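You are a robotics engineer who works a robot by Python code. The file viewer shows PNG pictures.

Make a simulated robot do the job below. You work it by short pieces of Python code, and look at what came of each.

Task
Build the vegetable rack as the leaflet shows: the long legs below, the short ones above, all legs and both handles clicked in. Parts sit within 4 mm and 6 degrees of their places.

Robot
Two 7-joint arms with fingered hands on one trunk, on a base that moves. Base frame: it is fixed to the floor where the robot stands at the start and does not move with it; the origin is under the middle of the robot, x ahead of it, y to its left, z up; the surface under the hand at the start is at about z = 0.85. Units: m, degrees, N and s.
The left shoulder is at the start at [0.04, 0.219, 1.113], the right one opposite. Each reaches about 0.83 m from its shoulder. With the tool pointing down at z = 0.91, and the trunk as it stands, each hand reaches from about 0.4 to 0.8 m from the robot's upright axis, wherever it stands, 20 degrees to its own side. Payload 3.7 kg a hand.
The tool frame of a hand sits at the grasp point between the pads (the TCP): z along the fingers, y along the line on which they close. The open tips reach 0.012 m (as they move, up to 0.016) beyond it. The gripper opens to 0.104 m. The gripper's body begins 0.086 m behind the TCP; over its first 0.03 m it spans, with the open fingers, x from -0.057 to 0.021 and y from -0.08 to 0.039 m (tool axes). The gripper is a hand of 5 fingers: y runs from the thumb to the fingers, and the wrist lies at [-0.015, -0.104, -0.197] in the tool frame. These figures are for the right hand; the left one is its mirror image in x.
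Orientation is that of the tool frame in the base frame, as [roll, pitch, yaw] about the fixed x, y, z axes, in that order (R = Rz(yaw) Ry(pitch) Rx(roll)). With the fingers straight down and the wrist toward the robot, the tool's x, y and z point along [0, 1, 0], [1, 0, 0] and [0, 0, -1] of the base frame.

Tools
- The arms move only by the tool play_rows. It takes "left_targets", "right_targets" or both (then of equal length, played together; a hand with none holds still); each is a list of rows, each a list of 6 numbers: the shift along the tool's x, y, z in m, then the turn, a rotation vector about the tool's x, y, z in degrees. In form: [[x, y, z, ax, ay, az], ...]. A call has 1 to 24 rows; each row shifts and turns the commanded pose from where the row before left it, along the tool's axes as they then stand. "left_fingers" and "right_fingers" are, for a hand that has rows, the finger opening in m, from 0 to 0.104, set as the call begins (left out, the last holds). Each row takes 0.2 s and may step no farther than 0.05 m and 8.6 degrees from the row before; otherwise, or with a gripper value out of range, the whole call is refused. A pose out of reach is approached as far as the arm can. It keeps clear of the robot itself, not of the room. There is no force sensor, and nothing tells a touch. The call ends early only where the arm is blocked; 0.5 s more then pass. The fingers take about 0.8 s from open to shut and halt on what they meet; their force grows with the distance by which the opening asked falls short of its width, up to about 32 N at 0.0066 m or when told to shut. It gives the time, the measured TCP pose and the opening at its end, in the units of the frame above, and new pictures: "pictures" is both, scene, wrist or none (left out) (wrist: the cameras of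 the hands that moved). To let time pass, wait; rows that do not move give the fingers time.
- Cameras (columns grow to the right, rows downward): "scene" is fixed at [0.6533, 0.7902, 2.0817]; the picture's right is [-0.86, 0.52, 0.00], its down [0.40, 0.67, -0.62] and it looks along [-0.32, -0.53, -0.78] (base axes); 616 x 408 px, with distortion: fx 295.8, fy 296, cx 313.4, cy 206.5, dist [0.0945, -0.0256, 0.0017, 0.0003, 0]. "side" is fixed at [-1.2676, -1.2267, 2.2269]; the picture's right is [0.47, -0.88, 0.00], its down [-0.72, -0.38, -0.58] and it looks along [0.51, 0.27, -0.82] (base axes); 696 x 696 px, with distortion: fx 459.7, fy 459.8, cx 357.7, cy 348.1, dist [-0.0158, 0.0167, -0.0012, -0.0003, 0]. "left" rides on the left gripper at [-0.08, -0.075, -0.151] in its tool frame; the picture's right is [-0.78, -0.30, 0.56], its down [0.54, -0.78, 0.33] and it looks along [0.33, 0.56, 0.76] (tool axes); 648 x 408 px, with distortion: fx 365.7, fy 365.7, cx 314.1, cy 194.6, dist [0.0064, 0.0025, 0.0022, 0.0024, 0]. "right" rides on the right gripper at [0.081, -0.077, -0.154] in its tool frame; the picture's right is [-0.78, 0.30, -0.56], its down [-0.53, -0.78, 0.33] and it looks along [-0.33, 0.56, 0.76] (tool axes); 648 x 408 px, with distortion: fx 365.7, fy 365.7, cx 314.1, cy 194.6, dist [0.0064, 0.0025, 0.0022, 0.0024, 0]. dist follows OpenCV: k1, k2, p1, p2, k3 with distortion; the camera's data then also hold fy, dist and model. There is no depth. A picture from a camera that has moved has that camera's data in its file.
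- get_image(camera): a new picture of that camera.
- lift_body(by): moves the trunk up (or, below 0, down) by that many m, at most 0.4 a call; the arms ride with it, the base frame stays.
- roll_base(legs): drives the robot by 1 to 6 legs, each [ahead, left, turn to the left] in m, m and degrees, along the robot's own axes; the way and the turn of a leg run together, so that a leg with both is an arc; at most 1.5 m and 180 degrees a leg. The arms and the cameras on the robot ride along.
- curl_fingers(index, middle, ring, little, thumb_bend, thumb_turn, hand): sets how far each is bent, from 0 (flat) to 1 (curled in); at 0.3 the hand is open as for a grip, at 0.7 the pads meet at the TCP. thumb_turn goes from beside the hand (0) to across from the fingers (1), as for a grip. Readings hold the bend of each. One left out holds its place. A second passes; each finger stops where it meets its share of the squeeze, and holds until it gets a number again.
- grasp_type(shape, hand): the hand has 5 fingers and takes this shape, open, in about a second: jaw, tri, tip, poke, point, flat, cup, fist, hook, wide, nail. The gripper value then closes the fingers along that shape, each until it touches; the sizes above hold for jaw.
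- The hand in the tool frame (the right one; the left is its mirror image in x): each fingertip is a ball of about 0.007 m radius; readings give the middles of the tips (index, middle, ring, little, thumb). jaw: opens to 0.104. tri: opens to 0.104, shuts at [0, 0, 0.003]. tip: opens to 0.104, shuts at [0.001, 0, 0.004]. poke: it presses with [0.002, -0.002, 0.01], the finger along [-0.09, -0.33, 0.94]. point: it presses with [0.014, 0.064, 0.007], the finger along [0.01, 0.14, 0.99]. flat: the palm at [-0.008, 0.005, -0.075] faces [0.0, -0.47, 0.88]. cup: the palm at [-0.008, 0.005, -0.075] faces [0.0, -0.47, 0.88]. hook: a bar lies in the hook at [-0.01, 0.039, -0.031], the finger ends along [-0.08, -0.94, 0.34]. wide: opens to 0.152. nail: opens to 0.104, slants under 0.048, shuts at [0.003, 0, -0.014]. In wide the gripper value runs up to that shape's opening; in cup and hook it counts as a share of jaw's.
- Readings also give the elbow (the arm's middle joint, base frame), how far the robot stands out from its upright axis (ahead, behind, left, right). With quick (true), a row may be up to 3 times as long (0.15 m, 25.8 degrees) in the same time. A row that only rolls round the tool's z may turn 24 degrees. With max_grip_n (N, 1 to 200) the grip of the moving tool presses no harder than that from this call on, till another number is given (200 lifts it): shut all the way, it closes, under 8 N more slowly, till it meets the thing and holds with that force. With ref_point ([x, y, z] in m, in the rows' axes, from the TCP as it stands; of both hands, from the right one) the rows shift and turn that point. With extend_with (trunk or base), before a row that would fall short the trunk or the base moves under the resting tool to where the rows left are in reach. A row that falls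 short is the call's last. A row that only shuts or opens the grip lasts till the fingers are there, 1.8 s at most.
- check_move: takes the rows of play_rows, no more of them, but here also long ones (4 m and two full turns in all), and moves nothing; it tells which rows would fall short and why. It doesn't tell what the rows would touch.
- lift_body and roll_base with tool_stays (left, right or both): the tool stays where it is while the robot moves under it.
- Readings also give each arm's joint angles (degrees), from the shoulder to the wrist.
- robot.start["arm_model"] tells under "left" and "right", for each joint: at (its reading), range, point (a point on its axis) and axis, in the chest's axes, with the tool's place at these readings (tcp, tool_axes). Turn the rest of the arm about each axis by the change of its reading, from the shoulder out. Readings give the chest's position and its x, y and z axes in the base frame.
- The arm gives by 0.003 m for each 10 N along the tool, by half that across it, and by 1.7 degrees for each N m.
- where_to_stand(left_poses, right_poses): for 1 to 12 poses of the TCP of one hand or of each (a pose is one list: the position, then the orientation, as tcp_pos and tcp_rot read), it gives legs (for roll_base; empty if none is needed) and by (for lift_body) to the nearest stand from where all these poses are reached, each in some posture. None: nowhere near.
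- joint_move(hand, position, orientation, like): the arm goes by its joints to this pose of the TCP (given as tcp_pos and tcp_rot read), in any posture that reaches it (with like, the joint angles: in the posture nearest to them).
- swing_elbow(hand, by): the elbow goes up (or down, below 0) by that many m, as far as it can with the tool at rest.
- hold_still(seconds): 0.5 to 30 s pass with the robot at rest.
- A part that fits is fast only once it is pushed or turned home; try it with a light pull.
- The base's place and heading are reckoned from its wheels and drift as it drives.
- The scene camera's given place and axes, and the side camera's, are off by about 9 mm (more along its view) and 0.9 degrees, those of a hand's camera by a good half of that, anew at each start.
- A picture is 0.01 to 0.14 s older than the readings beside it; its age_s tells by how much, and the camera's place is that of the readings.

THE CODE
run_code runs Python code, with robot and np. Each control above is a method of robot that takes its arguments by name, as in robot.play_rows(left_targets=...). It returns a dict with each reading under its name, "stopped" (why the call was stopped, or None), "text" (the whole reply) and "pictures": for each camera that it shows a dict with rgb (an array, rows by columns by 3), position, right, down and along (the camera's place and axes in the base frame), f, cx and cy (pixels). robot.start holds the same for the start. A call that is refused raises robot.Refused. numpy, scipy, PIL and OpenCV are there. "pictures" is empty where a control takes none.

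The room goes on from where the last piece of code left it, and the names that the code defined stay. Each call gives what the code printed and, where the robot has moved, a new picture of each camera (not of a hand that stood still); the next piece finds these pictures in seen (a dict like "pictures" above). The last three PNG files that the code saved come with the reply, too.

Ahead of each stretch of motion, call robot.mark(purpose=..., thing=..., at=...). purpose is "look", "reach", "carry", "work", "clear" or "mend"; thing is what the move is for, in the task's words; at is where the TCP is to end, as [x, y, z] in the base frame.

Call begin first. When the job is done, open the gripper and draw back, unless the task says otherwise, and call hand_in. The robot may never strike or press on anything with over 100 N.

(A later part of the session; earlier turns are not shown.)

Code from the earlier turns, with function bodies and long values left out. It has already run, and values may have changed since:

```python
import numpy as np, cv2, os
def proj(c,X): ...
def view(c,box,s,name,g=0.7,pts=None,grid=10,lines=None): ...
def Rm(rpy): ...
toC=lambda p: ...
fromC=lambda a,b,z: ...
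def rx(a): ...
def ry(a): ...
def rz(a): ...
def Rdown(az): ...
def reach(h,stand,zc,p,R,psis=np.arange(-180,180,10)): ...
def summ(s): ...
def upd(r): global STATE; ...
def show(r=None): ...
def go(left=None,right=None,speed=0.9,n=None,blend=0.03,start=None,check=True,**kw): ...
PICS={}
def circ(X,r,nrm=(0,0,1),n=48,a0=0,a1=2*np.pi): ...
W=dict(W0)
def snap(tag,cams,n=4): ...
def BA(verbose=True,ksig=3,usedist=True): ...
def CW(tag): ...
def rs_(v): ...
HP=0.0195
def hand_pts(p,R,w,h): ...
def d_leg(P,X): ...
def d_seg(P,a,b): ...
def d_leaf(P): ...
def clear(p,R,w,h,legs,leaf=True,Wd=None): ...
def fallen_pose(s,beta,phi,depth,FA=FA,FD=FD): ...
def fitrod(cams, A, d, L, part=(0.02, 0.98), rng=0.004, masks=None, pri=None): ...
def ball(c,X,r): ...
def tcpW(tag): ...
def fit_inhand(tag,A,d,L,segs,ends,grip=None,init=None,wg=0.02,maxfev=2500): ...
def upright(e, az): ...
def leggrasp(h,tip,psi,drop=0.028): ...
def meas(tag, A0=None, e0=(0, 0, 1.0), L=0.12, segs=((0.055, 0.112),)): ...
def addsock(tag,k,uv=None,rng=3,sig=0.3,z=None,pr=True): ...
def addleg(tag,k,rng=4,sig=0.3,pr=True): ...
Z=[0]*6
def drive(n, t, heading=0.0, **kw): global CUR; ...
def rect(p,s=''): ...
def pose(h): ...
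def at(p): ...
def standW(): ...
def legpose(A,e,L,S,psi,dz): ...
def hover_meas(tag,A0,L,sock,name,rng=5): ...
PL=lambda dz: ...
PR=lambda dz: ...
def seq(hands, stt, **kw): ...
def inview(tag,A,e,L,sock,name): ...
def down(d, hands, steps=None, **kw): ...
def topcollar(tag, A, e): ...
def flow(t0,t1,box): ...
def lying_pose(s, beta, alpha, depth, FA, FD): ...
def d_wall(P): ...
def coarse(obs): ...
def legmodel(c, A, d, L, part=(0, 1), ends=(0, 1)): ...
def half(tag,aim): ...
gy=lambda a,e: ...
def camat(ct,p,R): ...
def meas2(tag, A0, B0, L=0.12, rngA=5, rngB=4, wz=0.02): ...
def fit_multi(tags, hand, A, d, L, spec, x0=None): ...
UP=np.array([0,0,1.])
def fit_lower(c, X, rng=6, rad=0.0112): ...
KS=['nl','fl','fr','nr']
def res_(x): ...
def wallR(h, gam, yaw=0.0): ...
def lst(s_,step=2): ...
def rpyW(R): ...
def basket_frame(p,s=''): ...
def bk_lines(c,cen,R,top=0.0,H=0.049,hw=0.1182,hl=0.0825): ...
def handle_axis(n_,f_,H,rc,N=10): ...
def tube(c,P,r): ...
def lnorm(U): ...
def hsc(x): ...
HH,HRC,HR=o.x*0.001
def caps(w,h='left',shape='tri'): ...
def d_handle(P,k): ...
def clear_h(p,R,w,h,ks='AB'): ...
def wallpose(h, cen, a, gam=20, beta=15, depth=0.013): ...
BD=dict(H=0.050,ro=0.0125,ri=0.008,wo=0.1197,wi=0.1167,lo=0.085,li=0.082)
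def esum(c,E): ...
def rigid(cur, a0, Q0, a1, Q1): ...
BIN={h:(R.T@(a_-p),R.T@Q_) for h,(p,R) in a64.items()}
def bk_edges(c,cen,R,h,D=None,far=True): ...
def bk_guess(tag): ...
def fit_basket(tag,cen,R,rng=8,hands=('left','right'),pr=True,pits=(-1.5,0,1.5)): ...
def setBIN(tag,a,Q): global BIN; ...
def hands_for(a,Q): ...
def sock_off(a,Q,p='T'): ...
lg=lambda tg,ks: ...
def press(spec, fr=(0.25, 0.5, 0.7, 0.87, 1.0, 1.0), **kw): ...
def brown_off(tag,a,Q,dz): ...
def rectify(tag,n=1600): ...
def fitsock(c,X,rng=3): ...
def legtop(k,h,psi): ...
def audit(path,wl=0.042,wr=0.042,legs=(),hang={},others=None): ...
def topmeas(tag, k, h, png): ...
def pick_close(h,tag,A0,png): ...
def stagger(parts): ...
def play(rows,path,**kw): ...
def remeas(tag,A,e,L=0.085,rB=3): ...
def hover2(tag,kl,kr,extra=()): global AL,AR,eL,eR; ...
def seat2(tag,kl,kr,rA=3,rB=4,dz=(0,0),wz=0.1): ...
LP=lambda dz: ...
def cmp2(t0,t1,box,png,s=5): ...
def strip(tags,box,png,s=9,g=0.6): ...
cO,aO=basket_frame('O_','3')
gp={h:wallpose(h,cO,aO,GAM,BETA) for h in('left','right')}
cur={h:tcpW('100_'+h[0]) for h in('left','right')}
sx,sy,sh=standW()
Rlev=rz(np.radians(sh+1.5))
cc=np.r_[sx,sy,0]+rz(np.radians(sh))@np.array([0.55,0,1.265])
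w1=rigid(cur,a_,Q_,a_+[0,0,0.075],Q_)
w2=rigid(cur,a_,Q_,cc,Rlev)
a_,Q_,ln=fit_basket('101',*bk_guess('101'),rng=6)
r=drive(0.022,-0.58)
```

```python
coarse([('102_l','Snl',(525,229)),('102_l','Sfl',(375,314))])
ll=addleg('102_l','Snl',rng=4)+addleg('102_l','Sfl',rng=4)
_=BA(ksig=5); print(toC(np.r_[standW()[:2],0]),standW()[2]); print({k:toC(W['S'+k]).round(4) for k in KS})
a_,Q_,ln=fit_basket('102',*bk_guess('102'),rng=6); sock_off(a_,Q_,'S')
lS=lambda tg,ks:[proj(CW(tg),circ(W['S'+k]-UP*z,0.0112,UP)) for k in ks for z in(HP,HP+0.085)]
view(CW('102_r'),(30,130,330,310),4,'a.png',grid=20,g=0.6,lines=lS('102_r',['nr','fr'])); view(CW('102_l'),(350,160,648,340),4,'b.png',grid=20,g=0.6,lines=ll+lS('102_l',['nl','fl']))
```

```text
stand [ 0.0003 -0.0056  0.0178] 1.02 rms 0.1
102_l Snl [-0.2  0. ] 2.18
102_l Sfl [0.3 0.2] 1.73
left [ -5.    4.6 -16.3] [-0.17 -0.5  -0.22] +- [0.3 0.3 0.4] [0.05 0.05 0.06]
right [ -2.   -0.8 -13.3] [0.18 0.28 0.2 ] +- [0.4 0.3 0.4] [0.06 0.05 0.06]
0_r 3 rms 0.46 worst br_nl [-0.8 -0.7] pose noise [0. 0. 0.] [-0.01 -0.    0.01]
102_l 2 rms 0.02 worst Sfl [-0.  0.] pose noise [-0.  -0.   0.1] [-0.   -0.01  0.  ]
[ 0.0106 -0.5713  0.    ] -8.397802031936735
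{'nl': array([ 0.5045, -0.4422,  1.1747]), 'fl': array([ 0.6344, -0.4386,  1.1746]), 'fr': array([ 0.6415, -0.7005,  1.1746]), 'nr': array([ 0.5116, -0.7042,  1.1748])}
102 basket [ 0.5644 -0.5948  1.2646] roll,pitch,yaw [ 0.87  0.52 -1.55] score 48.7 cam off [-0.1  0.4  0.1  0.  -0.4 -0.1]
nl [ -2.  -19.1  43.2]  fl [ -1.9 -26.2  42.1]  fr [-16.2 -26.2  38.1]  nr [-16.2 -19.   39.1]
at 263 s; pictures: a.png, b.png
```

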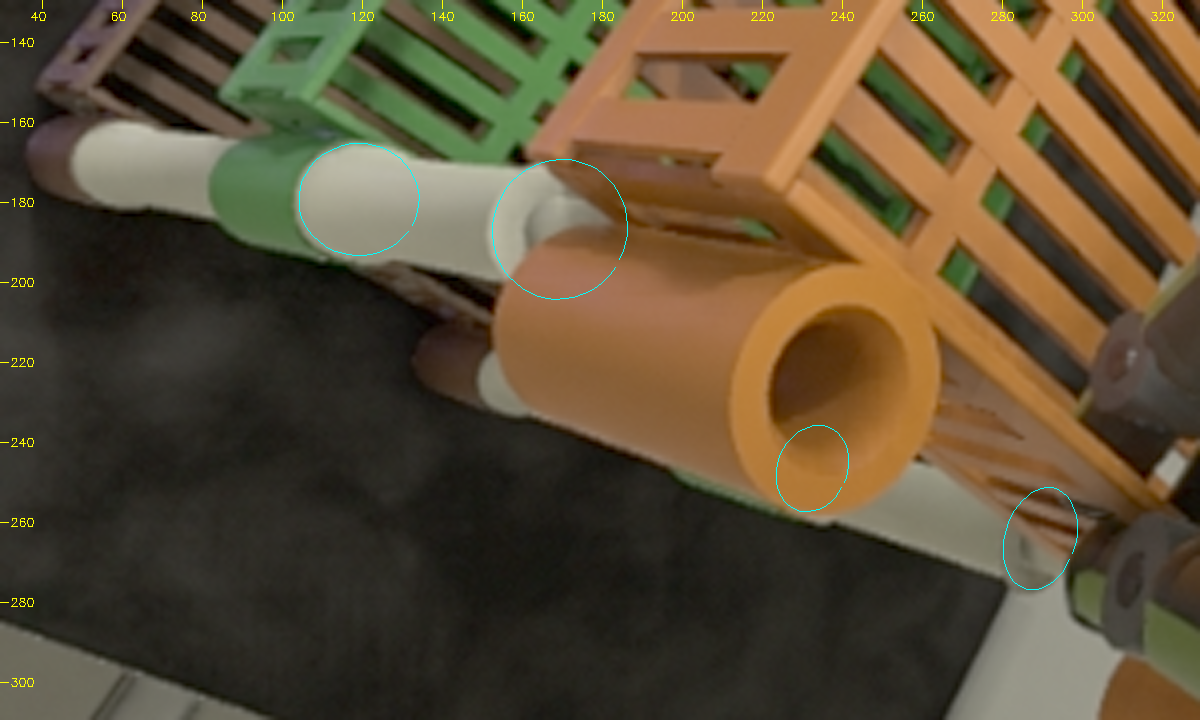

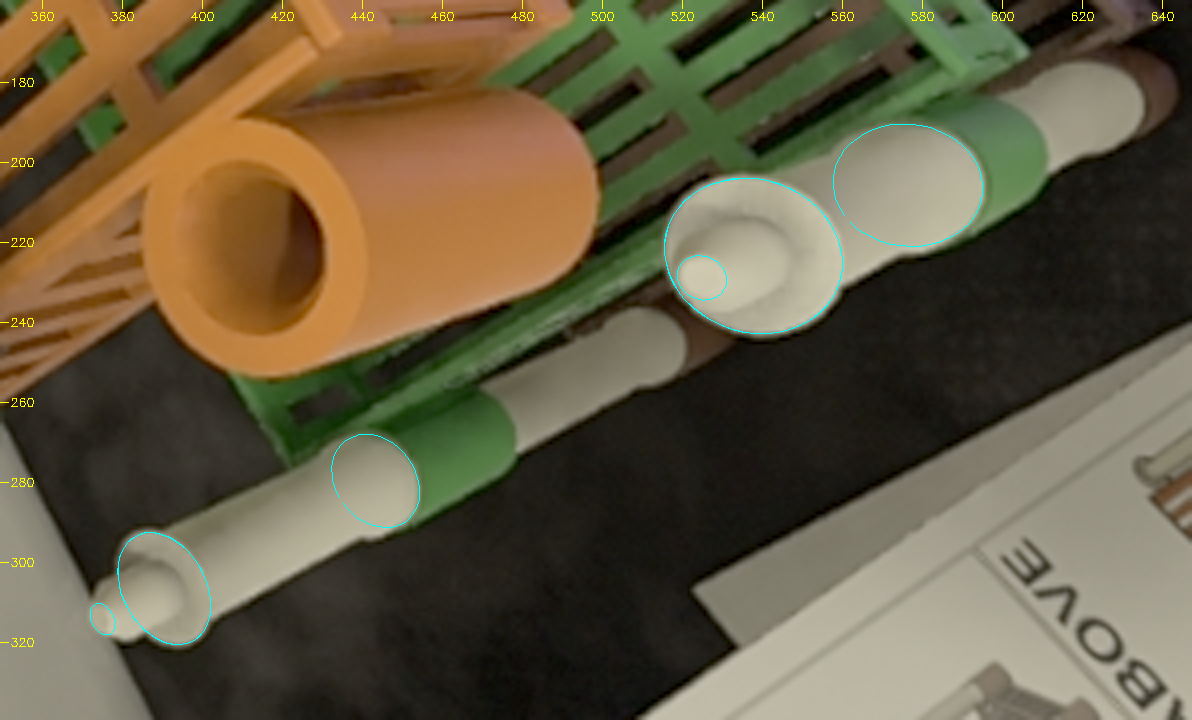

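```python
setBIN('102',a_,Q_)
cS,aS=basket_frame('S'); seatO=cS+[0,0,BD['H']-HP]; print(toC(seatO),np.degrees(aS)+6.4)
aim=hands_for(seatO+[0,0,HP+0.022],rz(aS)); cur={h:tcpW('102_'+h[0]) for h in BIN}
r=go(left=[aim['left']],right=[aim['right']],n=5,start=cur)
snap('103',['left','right'],3)
lr=addleg('103_r','Snr',rng=4)+addleg('103_r','Sfr',rng=4); ll=addleg('103_l','Snl',rng=4)+addleg('103_l','Sfl',rng=4)
_=BA(ksig=5)
a_,Q_,ln=fit_basket('103',*bk_guess('103'),rng=5); sock_off(a_,Q_,'S')
view(CW('103_r'),(60,150,390,360),3,'a.png',grid=20,g=0.6,lines=lr+lS('103_r',['nr','fr'])); view(CW('103_l'),(250,140,600,350),3,'b.png',grid=20,g=0.6,lines=ll+lS('103_l',['nl','fl']))
```

```text
[ 0.573  -0.5714  1.2045] 1.5616823928537773
left rows 5 err mm [-0.9  1.6 -1.5] deg 0.20
right rows 5 err mm [-0.2  1.5  1.9] deg 0.15
103_r Snr [1.9 0.1] 1.43
103_r Sfr [1.2 0.8] 1.62
103_l Snl [ 1.8 -2.5] 1.21
103_l Sfl [ 0.6 -1.6] 1.35
left [ -5.    4.7 -16.2] [-0.17 -0.5  -0.21] +- [0.3 0.3 0.4] [0.05 0.05 0.06]
right [ -2.1  -0.8 -13.2] [0.18 0.29 0.2 ] +- [0.4 0.3 0.4] [0.06 0.05 0.06]
0_r 3 rms 0.45 worst br_nl [-0.8 -0.7] pose noise [0. 0. 0.] [-0.01 -0.    0.01]
102_l 2 rms 0.09 worst Sfl [-0.1  0.1] pose noise [-0.3 -0.1  0.1] [-0.01  0.   -0.01]
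103_r 2 rms 0.11 worst Sfr [ 0.  -0.2] pose noise [-0.4 -0.2 -0.3] [-0.02  0.06  0.03]
103_l 2 rms 0.10 worst Snl [-0.1  0.1] pose noise [0.9 0.2 0.1] [ 0.02 -0.05  0.03]
103 basket [ 0.5728 -0.5687  1.2458] roll,pitch,yaw [-0.42  0.39  1.66] score 47.1 cam off [-0.1 -0.1 -0.2  0.1  0.   0.1]
nl [-0.4  2.1 21.3]  fl [-0.4  2.3 20.4]  fr [-0.4  2.3 22.3]  nr [-0.4  2.1 23.1]
at 264 s; pictures: scene, right, left, side, a.png, b.png
```

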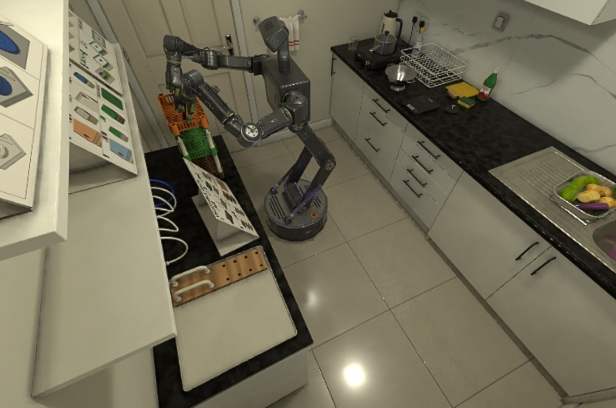

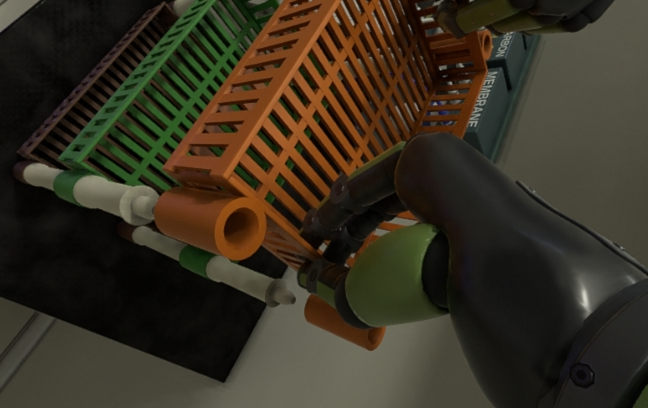

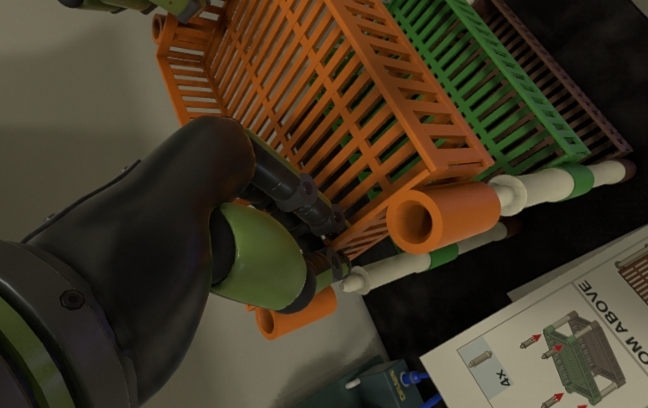

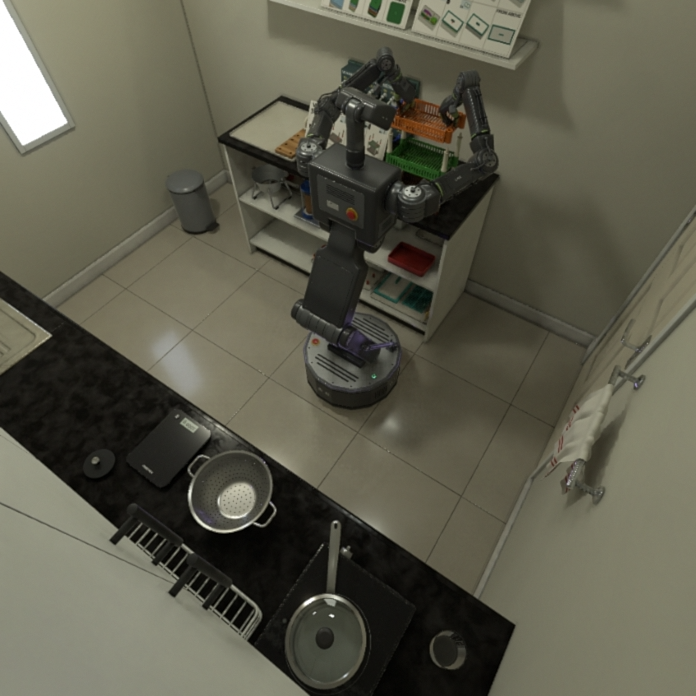

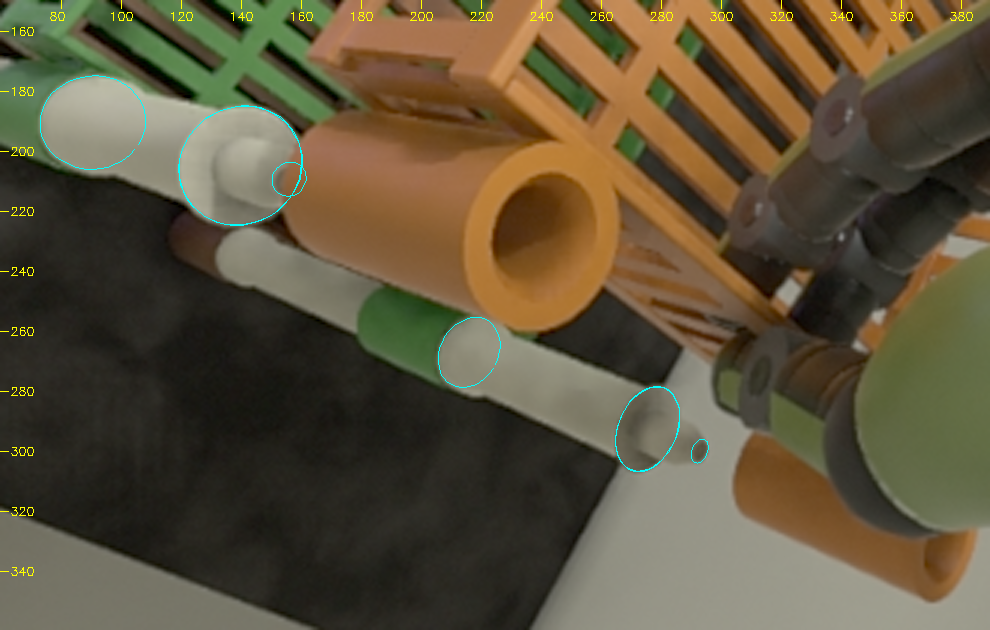

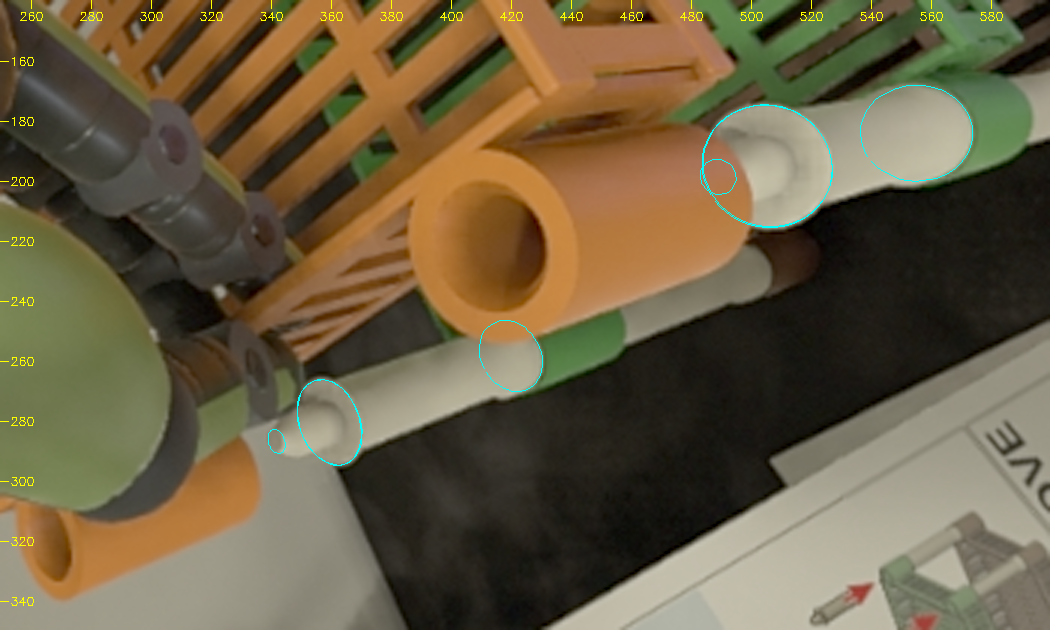

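```python
cS,aS=basket_frame('S'); seatO=cS+[0,0,BD['H']-HP]
stt={h:tcpW('103_'+h[0]) for h in BIN}; setBIN('103',a_,Q_)
PS=[hands_for(seatO+[0,0,dz],rz(aS)) for dz in(0.035,0.027,0.020,0.015,0.010,0.005,0.002)]
r=seq({h:[p[h] for p in PS] for h in BIN},stt)
snap('104',['left','right'],3)
a_,Q_,ln=fit_basket('104',*bk_guess('104'),rng=5); sock_off(a_,Q_,'S')
view(CW('104_r'),(60,150,390,360),3,'a.png',grid=20,g=0.6,lines=lS('104_r',['nr','fr'])); view(CW('104_l'),(250,140,600,350),3,'b.png',grid=20,g=0.6,lines=lS('104_l',['nl','fl']))
```

```text
left short of the aim, mm [ 0.1  0.2 -0.4] deg 0.29 [[-0.0105, 0.0027, 0.0038], [0.0095, 0.0049, 0.0046]] [0.0004, -0.009, 0.0032]
right short of the aim, mm [-0.5 -0.5  0.1] deg 0.51 [[0.0093, 0.0061, 0.003], [-0.0098, 0.0053, 0.0027]] [-0.0004, -0.006, 0.0025]
104 basket [ 0.5724 -0.5716  1.2063] roll,pitch,yaw [0.17 0.24 1.73] score 45.6 cam off [-0.1 -0.2 -0.4  0.1  0.2  0.4]
nl [ -0.9  -0.3 -17.1]  fl [ -0.9  -0.1 -17.6]  fr [ -0.5  -0.1 -18.4]  nr [ -0.5  -0.4 -18. ]
at 266 s; pictures: scene, right, left, side, a.png, b.png
```

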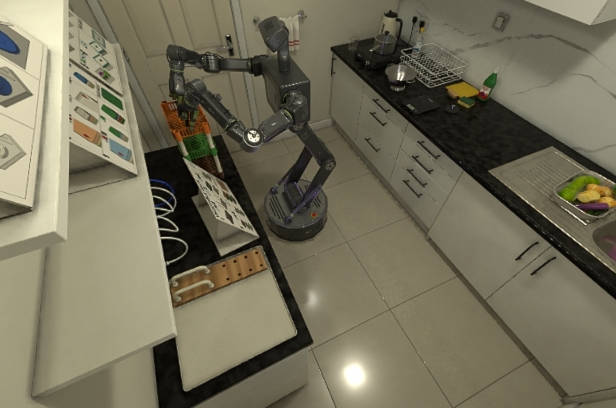

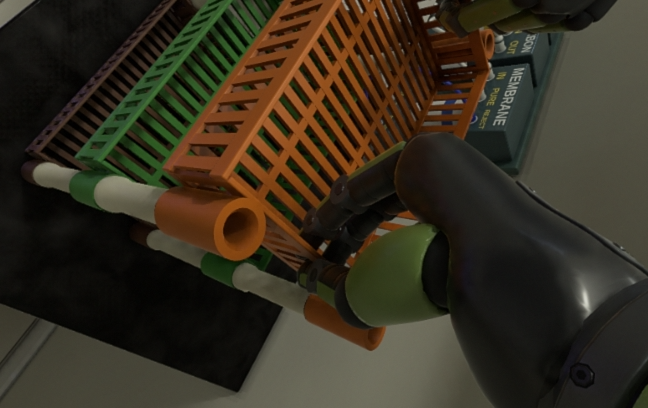

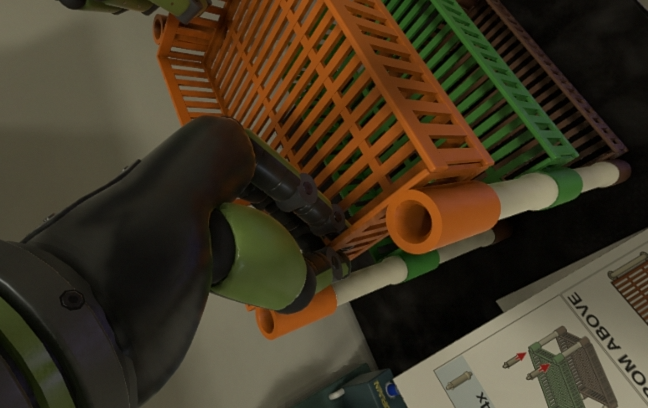

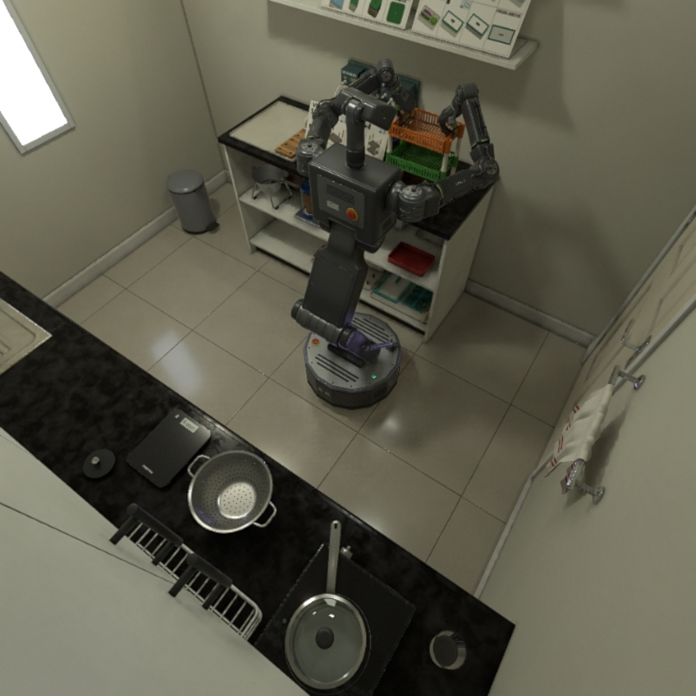

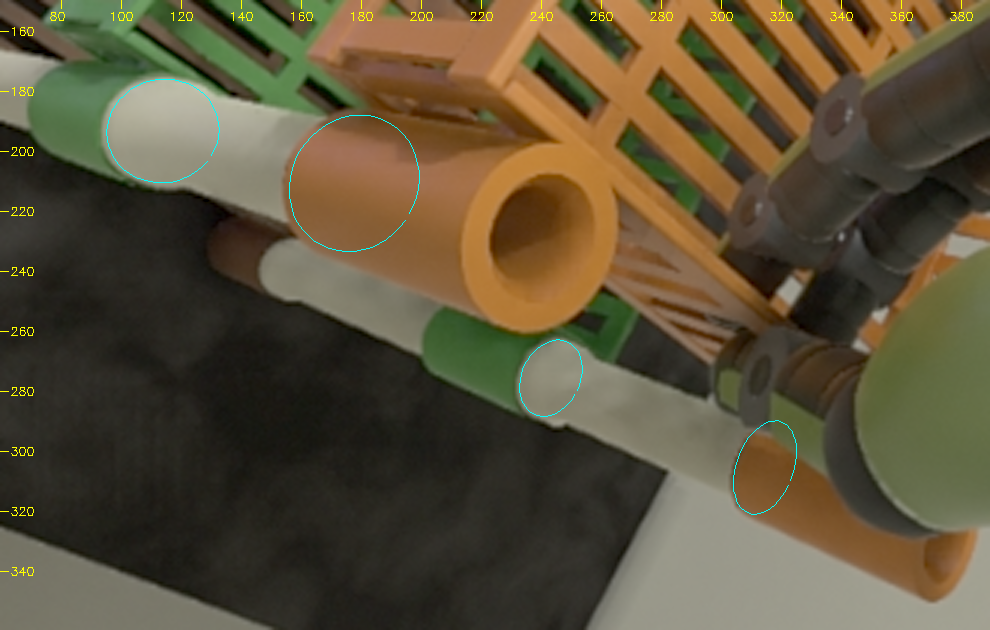

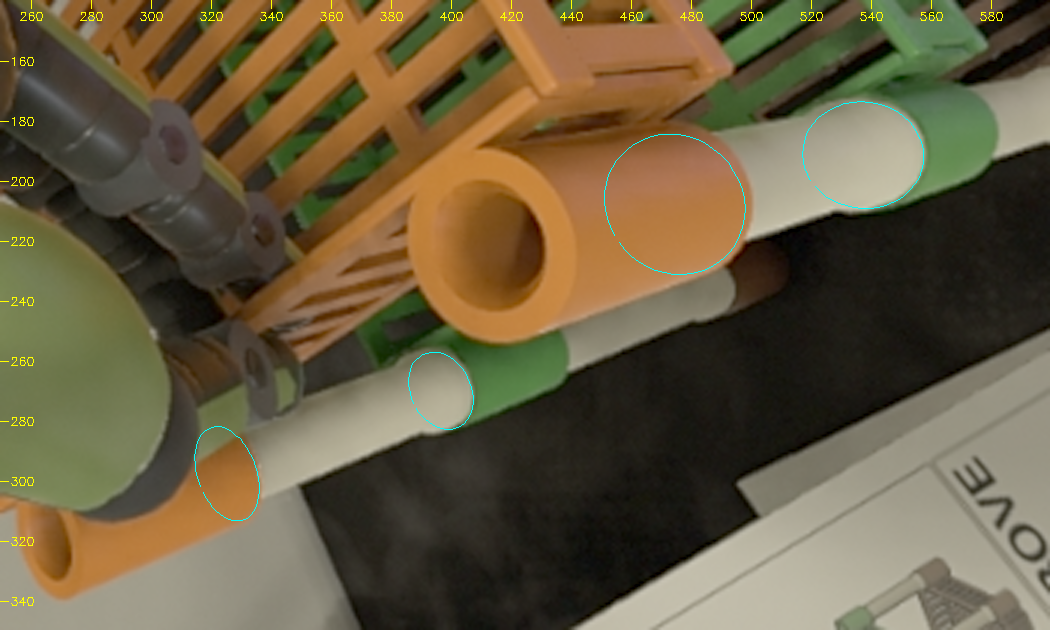

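```python
setBIN('104',a_,Q_)
press({'left':(0.0022,10),'right':(0.0014,10)},fr=(0.4,0.8,1.0))
snap('105',['left','right'],3)
a_,Q_,ln=fit_basket('105',*bk_guess('105'),rng=5); sock_off(a_,Q_,'S')
view(CW('105_r'),(60,150,390,360),3,'a.png',grid=20,g=0.6,lines=lS('105_r',['nr','fr'])); view(CW('105_l'),(250,140,600,350),3,'b.png',grid=20,g=0.6,lines=lS('105_l',['nl','fl']))
```

```text
left asked [ 0.5  0.4 -4.9] moved [-0.2 -0.3 -1.9] [[-0.0105, 0.0027, 0.0038], [0.0095, 0.0049, 0.0046]] [0.0004, -0.009, 0.0032]
right asked [ 0.5 -0.3 -4.1] moved [-1.3 -0.4 -2. ] [[0.0093, 0.0061, 0.003], [-0.0098, 0.0053, 0.0027]] [-0.0004, -0.006, 0.0025]
105 basket [ 0.5721 -0.5715  1.2046] roll,pitch,yaw [ 0.08 -0.04  1.6 ] score 45.9 cam off [ 0.4 -0.1 -0.2 -0.4  0.1  0.2]
nl [ -0.7  -0.1 -19.3]  fl [ -0.7  -0.2 -19.1]  fr [ -0.9  -0.2 -19.5]  nr [ -0.9  -0.2 -19.8]
at 267 s; pictures: scene, side, a.png, b.png
```

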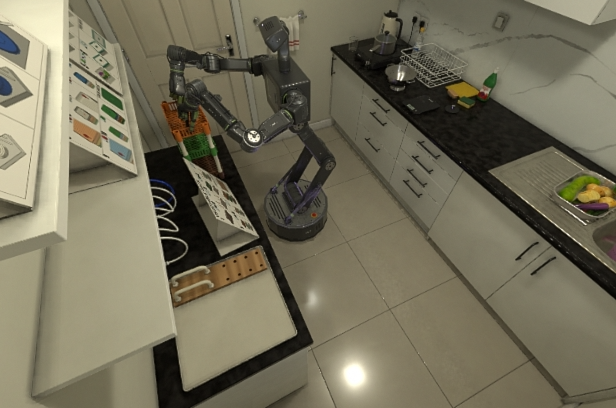

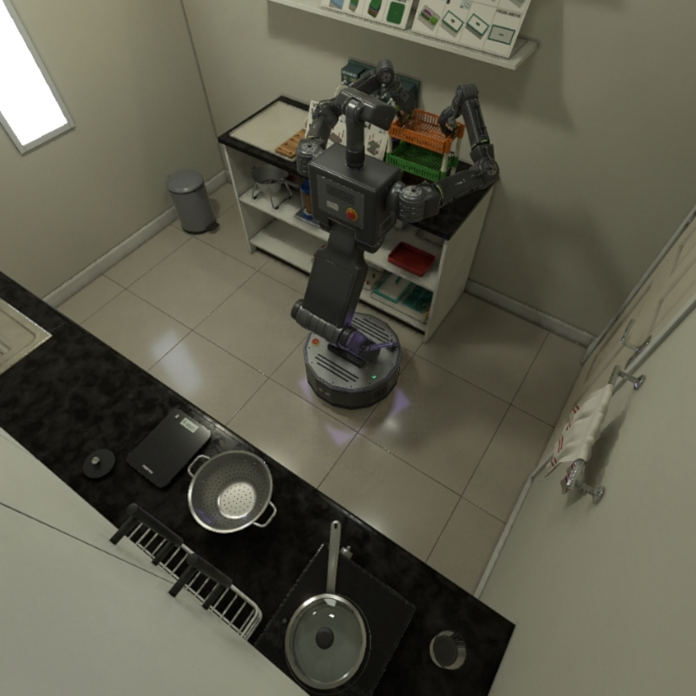

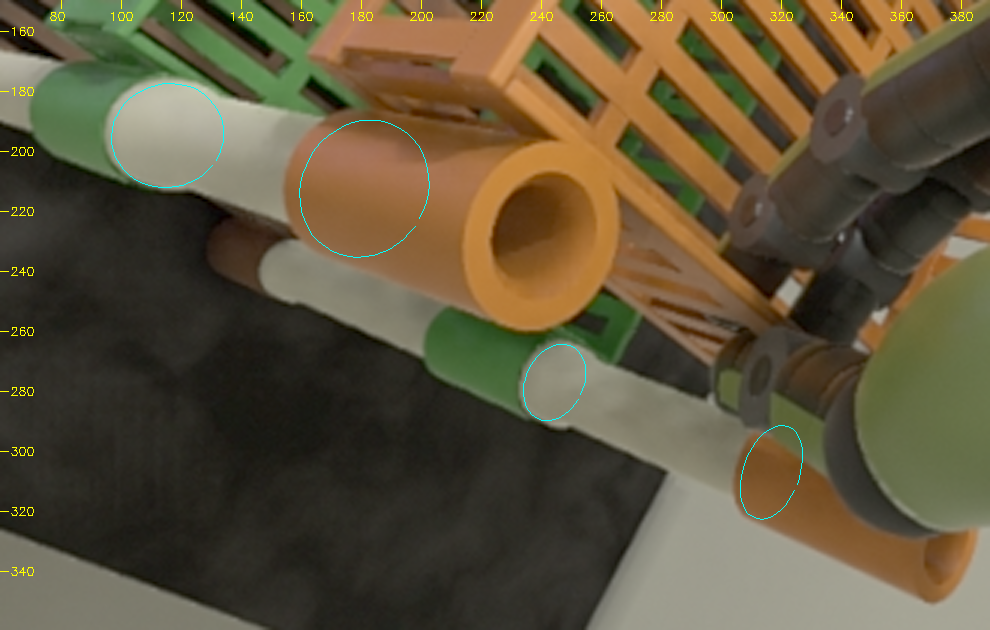

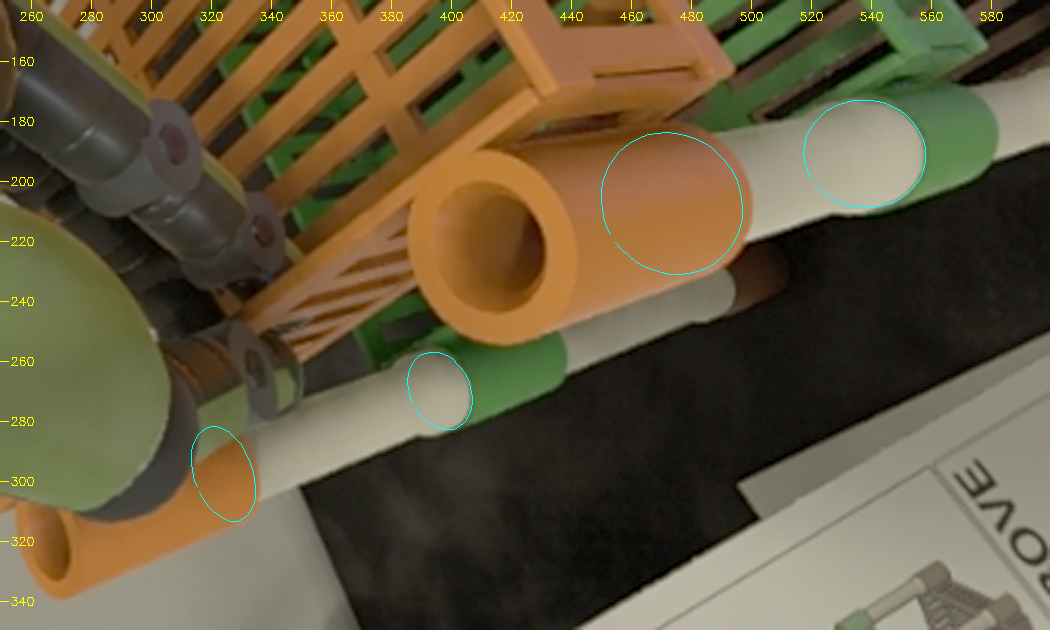

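```python
for k,(x,y) in dict(nl=(-1,1),fl=(1,1),fr=(1,-1),nr=(-1,-1)).items(): W['o'+k]=a_+Q_@np.array([0.065*x,0.131*y,0])
for t in('62_r','99_r','101_r','104_r','73_r'):
    s=PICS[t]['state']; b=s['robot x, y, heading']; print(t,'base',toC(np.r_[b[:2],0]).round(3),b[2],'chest',s['chest position'][2],'tcp',toC(s['right_tcp_pos']).round(3),'el',toC(s['right_elbow']).round(3),'wrist',toC(np.array(s['right_tcp_pos'])+Rm(s['right_tcp_rot'])@[-0.015,-0.104,-0.197]).round(3),s['right_joint angles'])
print(robot.start['arm_model']['right'])
print(HH,HRC,HR)
```

```text
62_r base [0.106 0.349 0.   ] -6.7 chest 1.2319 tcp [0.785 0.224 0.894] el [0.437 0.061 1.131] wrist [0.71  0.174 1.099] [69.9, 16.0, -70.8, 45.3, 78.5, -55.2, -72.2]
99_r base [0.028 0.361 0.   ] -5.3 chest 1.2344 tcp [0.581 0.228 0.895] el [ 0.296 -0.031  1.103] wrist [0.504 0.183 1.1  ] [57.7, 38.6, -68.1, 92.8, 59.8, -59.6, -39.6]
101_r base [0.028 0.361 0.   ] -5.3 chest 1.2343 tcp [0.583 0.255 1.252] el [0.363 0.024 1.273] wrist [0.515 0.2   1.457] [95.5, 26.9, -53.3, 79.9, 84.7, -97.5, -43.3]
104_r base [ 0.01  -0.568  0.   ] -9.1 chest 1.234 tcp [ 0.574 -0.693  1.195] el [ 0.328 -0.923  1.244] wrist [ 0.502 -0.744  1.4  ] [89.1, 25.7, -55.4, 81.8, 81.0, -92.0, -46.2]
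73_r base [0.05  0.158 0.   ] -6.0 chest 1.2292 tcp [0.593 0.188 0.941] el [ 0.378 -0.148  1.121] wrist [0.529 0.105 1.138] [68.5, 20.4, -76.0, 86.7, 56.0, -59.9, 22.1]
{'at': [59.95, 76.13, -12.55, 127.72, -93.66, 106.39, -138.55], 'range': [[-66.0, 170.0], [-23.0, 147.0], [-147.0, 147.0], [2.0, 144.0], [-164.0, 164.0], [-115.0, 115.0], [-172.0, 172.0]], 'point': [[0.0388, -0.1491, 0.0008], [0.0388, -0.2176, 0.0009], [0.0585, -0.31, -0.0103], [0.118, -0.5246, -0.0219], [0.1673, -0.4797, 0.0469], [0.2477, -0.353, 0.1779], [0.2808, -0.3531, 0.134]], 'axis': [[0.0, -1.0, 0.0014], [-0.4998, -0.0012, -0.8661], [0.2076, -0.971, -0.1185], [-0.7121, -0.2331, 0.6622], [0.4035, 0.636, 0.6578], [-0.5279, 0.749, -0.4005], [0.6031, -0.0014, -0.7976]], 'slides': [False, False, False, False, False, False, False], 'tcp': [0.3524, -0.3384, -0.0192], 'tool_axes': [[0.0002, 1.0, -0.0016], [1.0, -0.0002, 0.0017], [0.0017, -0.0016, -1.0]]}
0.04606389952389942 0.022074581413471676 0.007123298950496352
at 267 s; pictures: none, as the robot has not moved
```

```python
def barpose(h,n_,f_,gam,beta,zoff=0.0,along=0.0):
    # n_,f_: tops of the two foot collars; the bar's axis goes through tool z = 0.002
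    sg=1 if h=='left' else -1; u=f_-n_; a=np.arctan2(u[1],u[0])
    R=rz(a)@ry(np.radians(-gam))@rx(np.radians(sg*beta))@Rdown(-90*sg)
    return (n_+f_)/2+u/np.linalg.norm(u)*along+UP*(HH+zoff)-R@np.array([0,0,0.002]),R
def armclear(h,stand,zc,p,R,psi):
    s=reach(h,stand,zc,p,R,psis=np.array([psi])); 
    if not s: return None
    b=max(s,key=lambda a:a[3]); el=np.r_[stand[:2],zc]+rz(np.radians(stand[2]))@b[2]; wr=p+R@np.array([0.015 if h=='left' else -0.015,-0.104,-0.197])
    return d_leaf(np.linspace(el,wr,20)).min()-0.045,toC(el).round(2),np.round(b[1]).astype(int)
print('max shoulder-wrist',DS[0])
for gam in(0,10,16):
  for beta in(5,15):
    for bt_ in(0.17,0.25,0.33):
        st=np.r_[fromC(0.115,bt_,0)[:2],-6.4]
        pR=barpose('right',W['hB_n'],W['hB_f'],gam,beta); pL=barpose('left',W['hA_n'],W['hA_f'],gam,beta)
        ac=armclear('right',st,1.23,*pR,70)
        print(gam,beta,bt_,'R',summ(reach('right',st,1.23,*pR)),None if ac is None else ('%.3f'%ac[0],ac[1]),'| L',summ(reach('left',st,1.23,*pL)))
```

```text
max shoulder-wrist 0.6115171409062415
0 5 0.17 R none None | L none
0 5 0.25 R none None | L none
0 5 0.33 R none None | L none
0 15 0.17 R none None | L none
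0 15 0.25 R none None | L none
0 15 0.33 R none None | L none
10 5 0.17 R none None | L none
10 5 0.25 R psi30 m20 q[ 72  -1 -32  22  59 -76 -84] ('-0.004', array([0.47, 0.03, 1.17])) | L none
10 5 0.33 R psi10 m26 q[ 68   3  -9  28  42 -85 -91] ('0.001', array([0.46, 0.06, 1.16])) | L none
10 15 0.17 R none None | L none
10 15 0.25 R psi30 m16 q[ 74  -6 -33  18  49 -76 -79] ('0.023', array([0.47, 0.06, 1.18])) | L none
10 15 0.33 R psi40 m28 q[ 71   7 -40  30  59 -80 -80] ('0.022', array([0.46, 0.07, 1.17])) | L none
16 5 0.17 R psi90 m22 q[ 81  -1 -92  28 113 -54 -74] ('-0.014', array([ 0.46, -0.02,  1.16])) | L psi80 m13 q[ 79 -10 -83  15 106 -57 -80]
16 5 0.25 R psi90 m35 q[ 81  12 -91  41 112 -54 -76] ('-0.019', array([ 0.46, -0.01,  1.15])) | L none
16 5 0.33 R psi60 m42 q[ 69  19 -58  44  86 -68 -80] ('-0.017', array([0.45, 0.02, 1.15])) | L none
16 15 0.17 R psi90 m15 q[ 82  -8 -93  21 102 -58 -68] ('0.008', array([0.46, 0.02, 1.17])) | L none
16 15 0.25 R psi90 m31 q[ 82   8 -92  40  99 -58 -65] ('-0.003', array([0.46, 0.01, 1.16])) | L none
16 15 0.33 R psi90 m42 q[ 81  19 -90  46 101 -59 -71] ('0.004', array([0.45, 0.03, 1.15])) | L none
at 267 s; pictures: none, as the robot has not moved
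```

```python
def qs(h,st,p,R,psis=(50,70,90,110)):
    out=[]
    for psi in psis:
        s=reach(h,st,1.232,p,R,psis=np.array([psi])); s=[a for a in s if a[1][4]>0 and abs(a[1][2])<147]
        if s: b=max(s,key=lambda a:a[3]); out.append('%d:m%.0f q4 %.0f q6 %.0f'%(psi,b[3],b[1][3],b[1][5]))
    return ' | '.join(out) or 'none'
for gam,beta in((8,15),(8,25),(14,15),(14,25)):
    print('---',gam,beta)
    for bt_,hd in((0.36,0),(0.36,12),(0.40,12),(0.44,15)):
        st=np.r_[fromC(0.105,bt_,0)[:2],-6.4+hd]; pR=barpose('right',W['hB_n'],W['hB_f'],gam,beta); ac=armclear('right',st,1.23,*pR,60)
        print(' R',bt_,hd,qs('right',st,*pR,psis=(50,70)),None if ac is None else ('%.3f'%ac[0],ac[1]))
    for bt_,hd in((-0.05,0),(-0.03,-12)):
        st=np.r_[fromC(0.105,bt_,0)[:2],-6.4+hd]; print(' L',bt_,hd,qs('left',st,*barpose('left',W['hA_n'],W['hA_f'],gam,beta),psis=(50,70)))
    for bn in(-0.01,0.03):
        st=np.r_[fromC(bn,-0.571,0)[:2],-6.4]
        for dz in(0.0,0.05): print(' rack',bn,dz,qs('right',st,*barpose('right',W['onr']+UP*0.009,W['ofr']+UP*0.009,gam,beta,zoff=dz),psis=(70,90,110)))
```

```text
--- 8 15
 R 0.36 0 none None
 R 0.36 12 50:m31 q4 49 q6 -84 | 70:m40 q4 49 q6 -75 ('0.002', array([0.47, 0.05, 1.13]))
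 R 0.4 12 50:m30 q4 48 q6 -85 | 70:m38 q4 48 q6 -77 ('0.014', array([0.47, 0.08, 1.13]))
 R 0.44 15 50:m28 q4 50 q6 -87 | 70:m37 q4 50 q6 -78 ('0.023', array([0.46, 0.09, 1.13]))
 L -0.05 0 none
 L -0.03 -12 50:m32 q4 49 q6 -83 | 70:m40 q4 49 q6 -75
 rack -0.01 0.0 70:m12 q4 39 q6 -103 | 90:m19 q4 39 q6 -96 | 110:m24 q4 39 q6 -91
 rack -0.01 0.05 70:m7 q4 13 q6 -108 | 90:m9 q4 13 q6 -106 | 110:m11 q4 13 q6 -104
 rack 0.03 0.0 70:m12 q4 58 q6 -103 | 90:m22 q4 58 q6 -93 | 110:m29 q4 58 q6 -85
 rack 0.03 0.05 70:m8 q4 47 q6 -107 | 90:m15 q4 47 q6 -100 | 110:m22 q4 47 q6 -93
--- 8 25
 R 0.36 0 none None
 R 0.36 12 50:m28 q4 49 q6 -87 | 70:m36 q4 49 q6 -79 ('0.023', array([0.48, 0.07, 1.14]))
 R 0.4 12 50:m28 q4 50 q6 -87 | 70:m36 q4 50 q6 -79 ('0.036', array([0.47, 0.09, 1.14]))
 R 0.44 15 50:m26 q4 53 q6 -89 | 70:m35 q4 53 q6 -80 ('0.044', array([0.47, 0.11, 1.13]))
 L -0.05 0 none
 L -0.03 -12 50:m29 q4 49 q6 -86 | 70:m36 q4 49 q6 -79
 rack -0.01 0.0 70:m8 q4 36 q6 -107 | 90:m14 q4 36 q6 -101 | 110:m20 q4 36 q6 -95
 rack -0.01 0.05 none
 rack 0.03 0.0 70:m6 q4 56 q6 -109 | 90:m16 q4 56 q6 -99 | 110:m24 q4 56 q6 -91
 rack 0.03 0.05 70:m2 q4 44 q6 -113 | 90:m10 q4 44 q6 -105 | 110:m16 q4 44 q6 -99
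--- 14 15
 R 0.36 0 50:m33 q4 35 q6 -75 | 70:m33 q4 35 q6 -69 ('0.023', array([0.44, 0.08, 1.15]))
 R 0.36 12 50:m35 q4 59 q6 -80 | 70:m45 q4 59 q6 -70 ('-0.007', array([0.46, 0.03, 1.12]))
 R 0.4 12 50:m34 q4 58 q6 -81 | 70:m44 q4 58 q6 -71 ('0.004', array([0.45, 0.05, 1.12]))
 R 0.44 15 50:m32 q4 60 q6 -83 | 70:m42 q4 60 q6 -73 ('0.014', array([0.45, 0.07, 1.12]))
 L -0.05 0 50:m33 q4 35 q6 -75 | 70:m33 q4 35 q6 -69
 L -0.03 -12 50:m35 q4 59 q6 -80 | 70:m45 q4 59 q6 -70
 rack -0.01 0.0 70:m17 q4 52 q6 -98 | 90:m26 q4 52 q6 -89 | 110:m32 q4 52 q6 -82
 rack -0.01 0.05 70:m13 q4 38 q6 -102 | 90:m19 q4 38 q6 -96 | 110:m25 q4 38 q6 -90
 rack 0.03 0.0 70:m17 q4 67 q6 -98 | 90:m28 q4 67 q6 -87 | 110:m33 q4 67 q6 -78
 rack 0.03 0.05 70:m12 q4 57 q6 -103 | 90:m22 q4 57 q6 -93 | 110:m30 q4 57 q6 -85
--- 14 25
 R 0.36 0 50:m32 q4 35 q6 -77 | 70:m33 q4 35 q6 -71 ('0.049', array([0.45, 0.1 , 1.15]))
 R 0.36 12 50:m31 q4 60 q6 -84 | 70:m40 q4 60 q6 -75 ('0.014', array([0.47, 0.05, 1.12]))
 R 0.4 12 50:m31 q4 60 q6 -84 | 70:m40 q4 60 q6 -75 ('0.027', array([0.46, 0.07, 1.12]))
 R 0.44 15 50:m30 q4 63 q6 -85 | 70:m39 q4 63 q6 -76 ('0.036', array([0.45, 0.09, 1.12]))
 L -0.05 0 50:m32 q4 35 q6 -77 | 70:m33 q4 35 q6 -71
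 L -0.03 -12 50:m31 q4 59 q6 -84 | 70:m41 q4 59 q6 -74
 rack -0.01 0.0 70:m11 q4 50 q6 -104 | 90:m20 q4 50 q6 -95 | 110:m28 q4 50 q6 -87
 rack -0.01 0.05 70:m8 q4 35 q6 -107 | 90:m14 q4 35 q6 -101 | 110:m20 q4 35 q6 -95
 rack 0.03 0.0 70:m10 q4 65 q6 -105 | 90:m21 q4 65 q6 -94 | 110:m31 q4 65 q6 -84
 rack 0.03 0.05 70:m6 q4 55 q6 -109 | 90:m15 q4 55 q6 -100 | 110:m24 q4 55 q6 -91
at 267 s; pictures: none, as the robot has not moved
```

```python
HG,HB=14,17
def carry(h,z=1.285,ahead=0.505,lat=0.131,stand=None):
    sx,sy,sh=stand if stand is not None else standW(); sg=1 if h=='left' else -1; Rb=rz(np.radians(sh))
    return np.r_[sx,sy,0]+Rb@np.array([ahead,sg*lat,z]),Rb@ry(np.radians(-HG))@rx(np.radians(sg*HB))@Rdown(-90*sg)
for h in('left','right'): print(qs(h,standW(),*carry(h),psis=(70,90,110)),'||',qs(h,standW(),*carry(h,1.305),psis=(70,90,110)))
robot.mark(purpose='clear',thing='orange basket',at=at(carry('right',1.27)[0]))
r=press({'left':(0,-8),'right':(0,-8)},fr=(1.0,))
r=upd(robot.play_rows(left_targets=[Z],right_targets=[Z],left_fingers=0.036,right_fingers=0.036))
pl,Rl=pose('left'); pr,Rr=pose('right')
r=go(left=[(pl+[0,0,0.05],Rl),carry('left',1.27)],right=[(pr+[0,0,0.05],Rr),carry('right',1.27)],speed=0.7); show()
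snap('106',['left','right'],3)
for tg,nm in(('106_r','a.png'),('106_l','b.png')):
    c=CW(tg); view(c,(0,0,648,408),2,nm,grid=50,lines=[proj(c,circ(W['o'+k],0.0125,UP)) for k in KS],g=0.6)
    print(tg,{k:proj(c,W['o'+k])[0].round() for k in KS})
```

```text
70:m13 q4 75 q6 -102 | 90:m25 q4 75 q6 -90 | 110:m34 q4 75 q6 -79 || 70:m11 q4 72 q6 -104 | 90:m23 q4 72 q6 -92 | 110:m32 q4 72 q6 -82
70:m13 q4 75 q6 -102 | 90:m25 q4 75 q6 -90 | 110:m34 q4 75 q6 -79 || 70:m11 q4 72 q6 -104 | 90:m23 q4 72 q6 -92 | 110:m32 q4 72 q6 -82
left asked [-0.4 -0.3  2.1] moved [0.  0.  0.1] [[-0.0093, 0.0026, 0.0046], [0.0095, 0.0049, 0.0046]] [0.0004, -0.009, 0.0032]
right asked [-0.4  0.3  2.1] moved [ 3.  -0.2  1.1] [[0.0093, 0.0061, 0.003], [-0.0098, 0.0053, 0.0027]] [-0.0004, -0.006, 0.0025]
left rows 5 err mm [-1.2 -0.6  0.4] deg 0.16
right rows 5 err mm [-2.1 -0.8 -1.4] deg 0.49
t=270.9 stopped: None base [-0.0529, -0.5657, -9.1] chest [-0.0475, -0.5652, 1.226]
  left [0.4653, -0.5168, 1.2704] [-162.9, -14.1, -9.2] w 0.0373 q [103.1, 27.3, -58.2, 78.8, 95.5, -104.6, -35.8] el [0.3167, -0.2702, 1.3058]
  right [0.4229, -0.7757, 1.2686] [-163.4, 14.3, 170.8] w 0.036 q [103.5, 28.7, -59.2, 79.5, 96.6, -103.6, -36.2] el [0.2048, -0.9674, 1.3041]
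106_r {'nl': array([395., -34.]), 'fl': array([459.,  65.]), 'fr': array([375., 290.]), 'nr': array([268., 226.])}
106_l {'nl': array([414., 243.]), 'fl': array([297., 324.]), 'fr': array([185., 100.]), 'nr': array([247.,  -6.])}
at 271 s; pictures: scene, right, left, side, a.png, b.png
```

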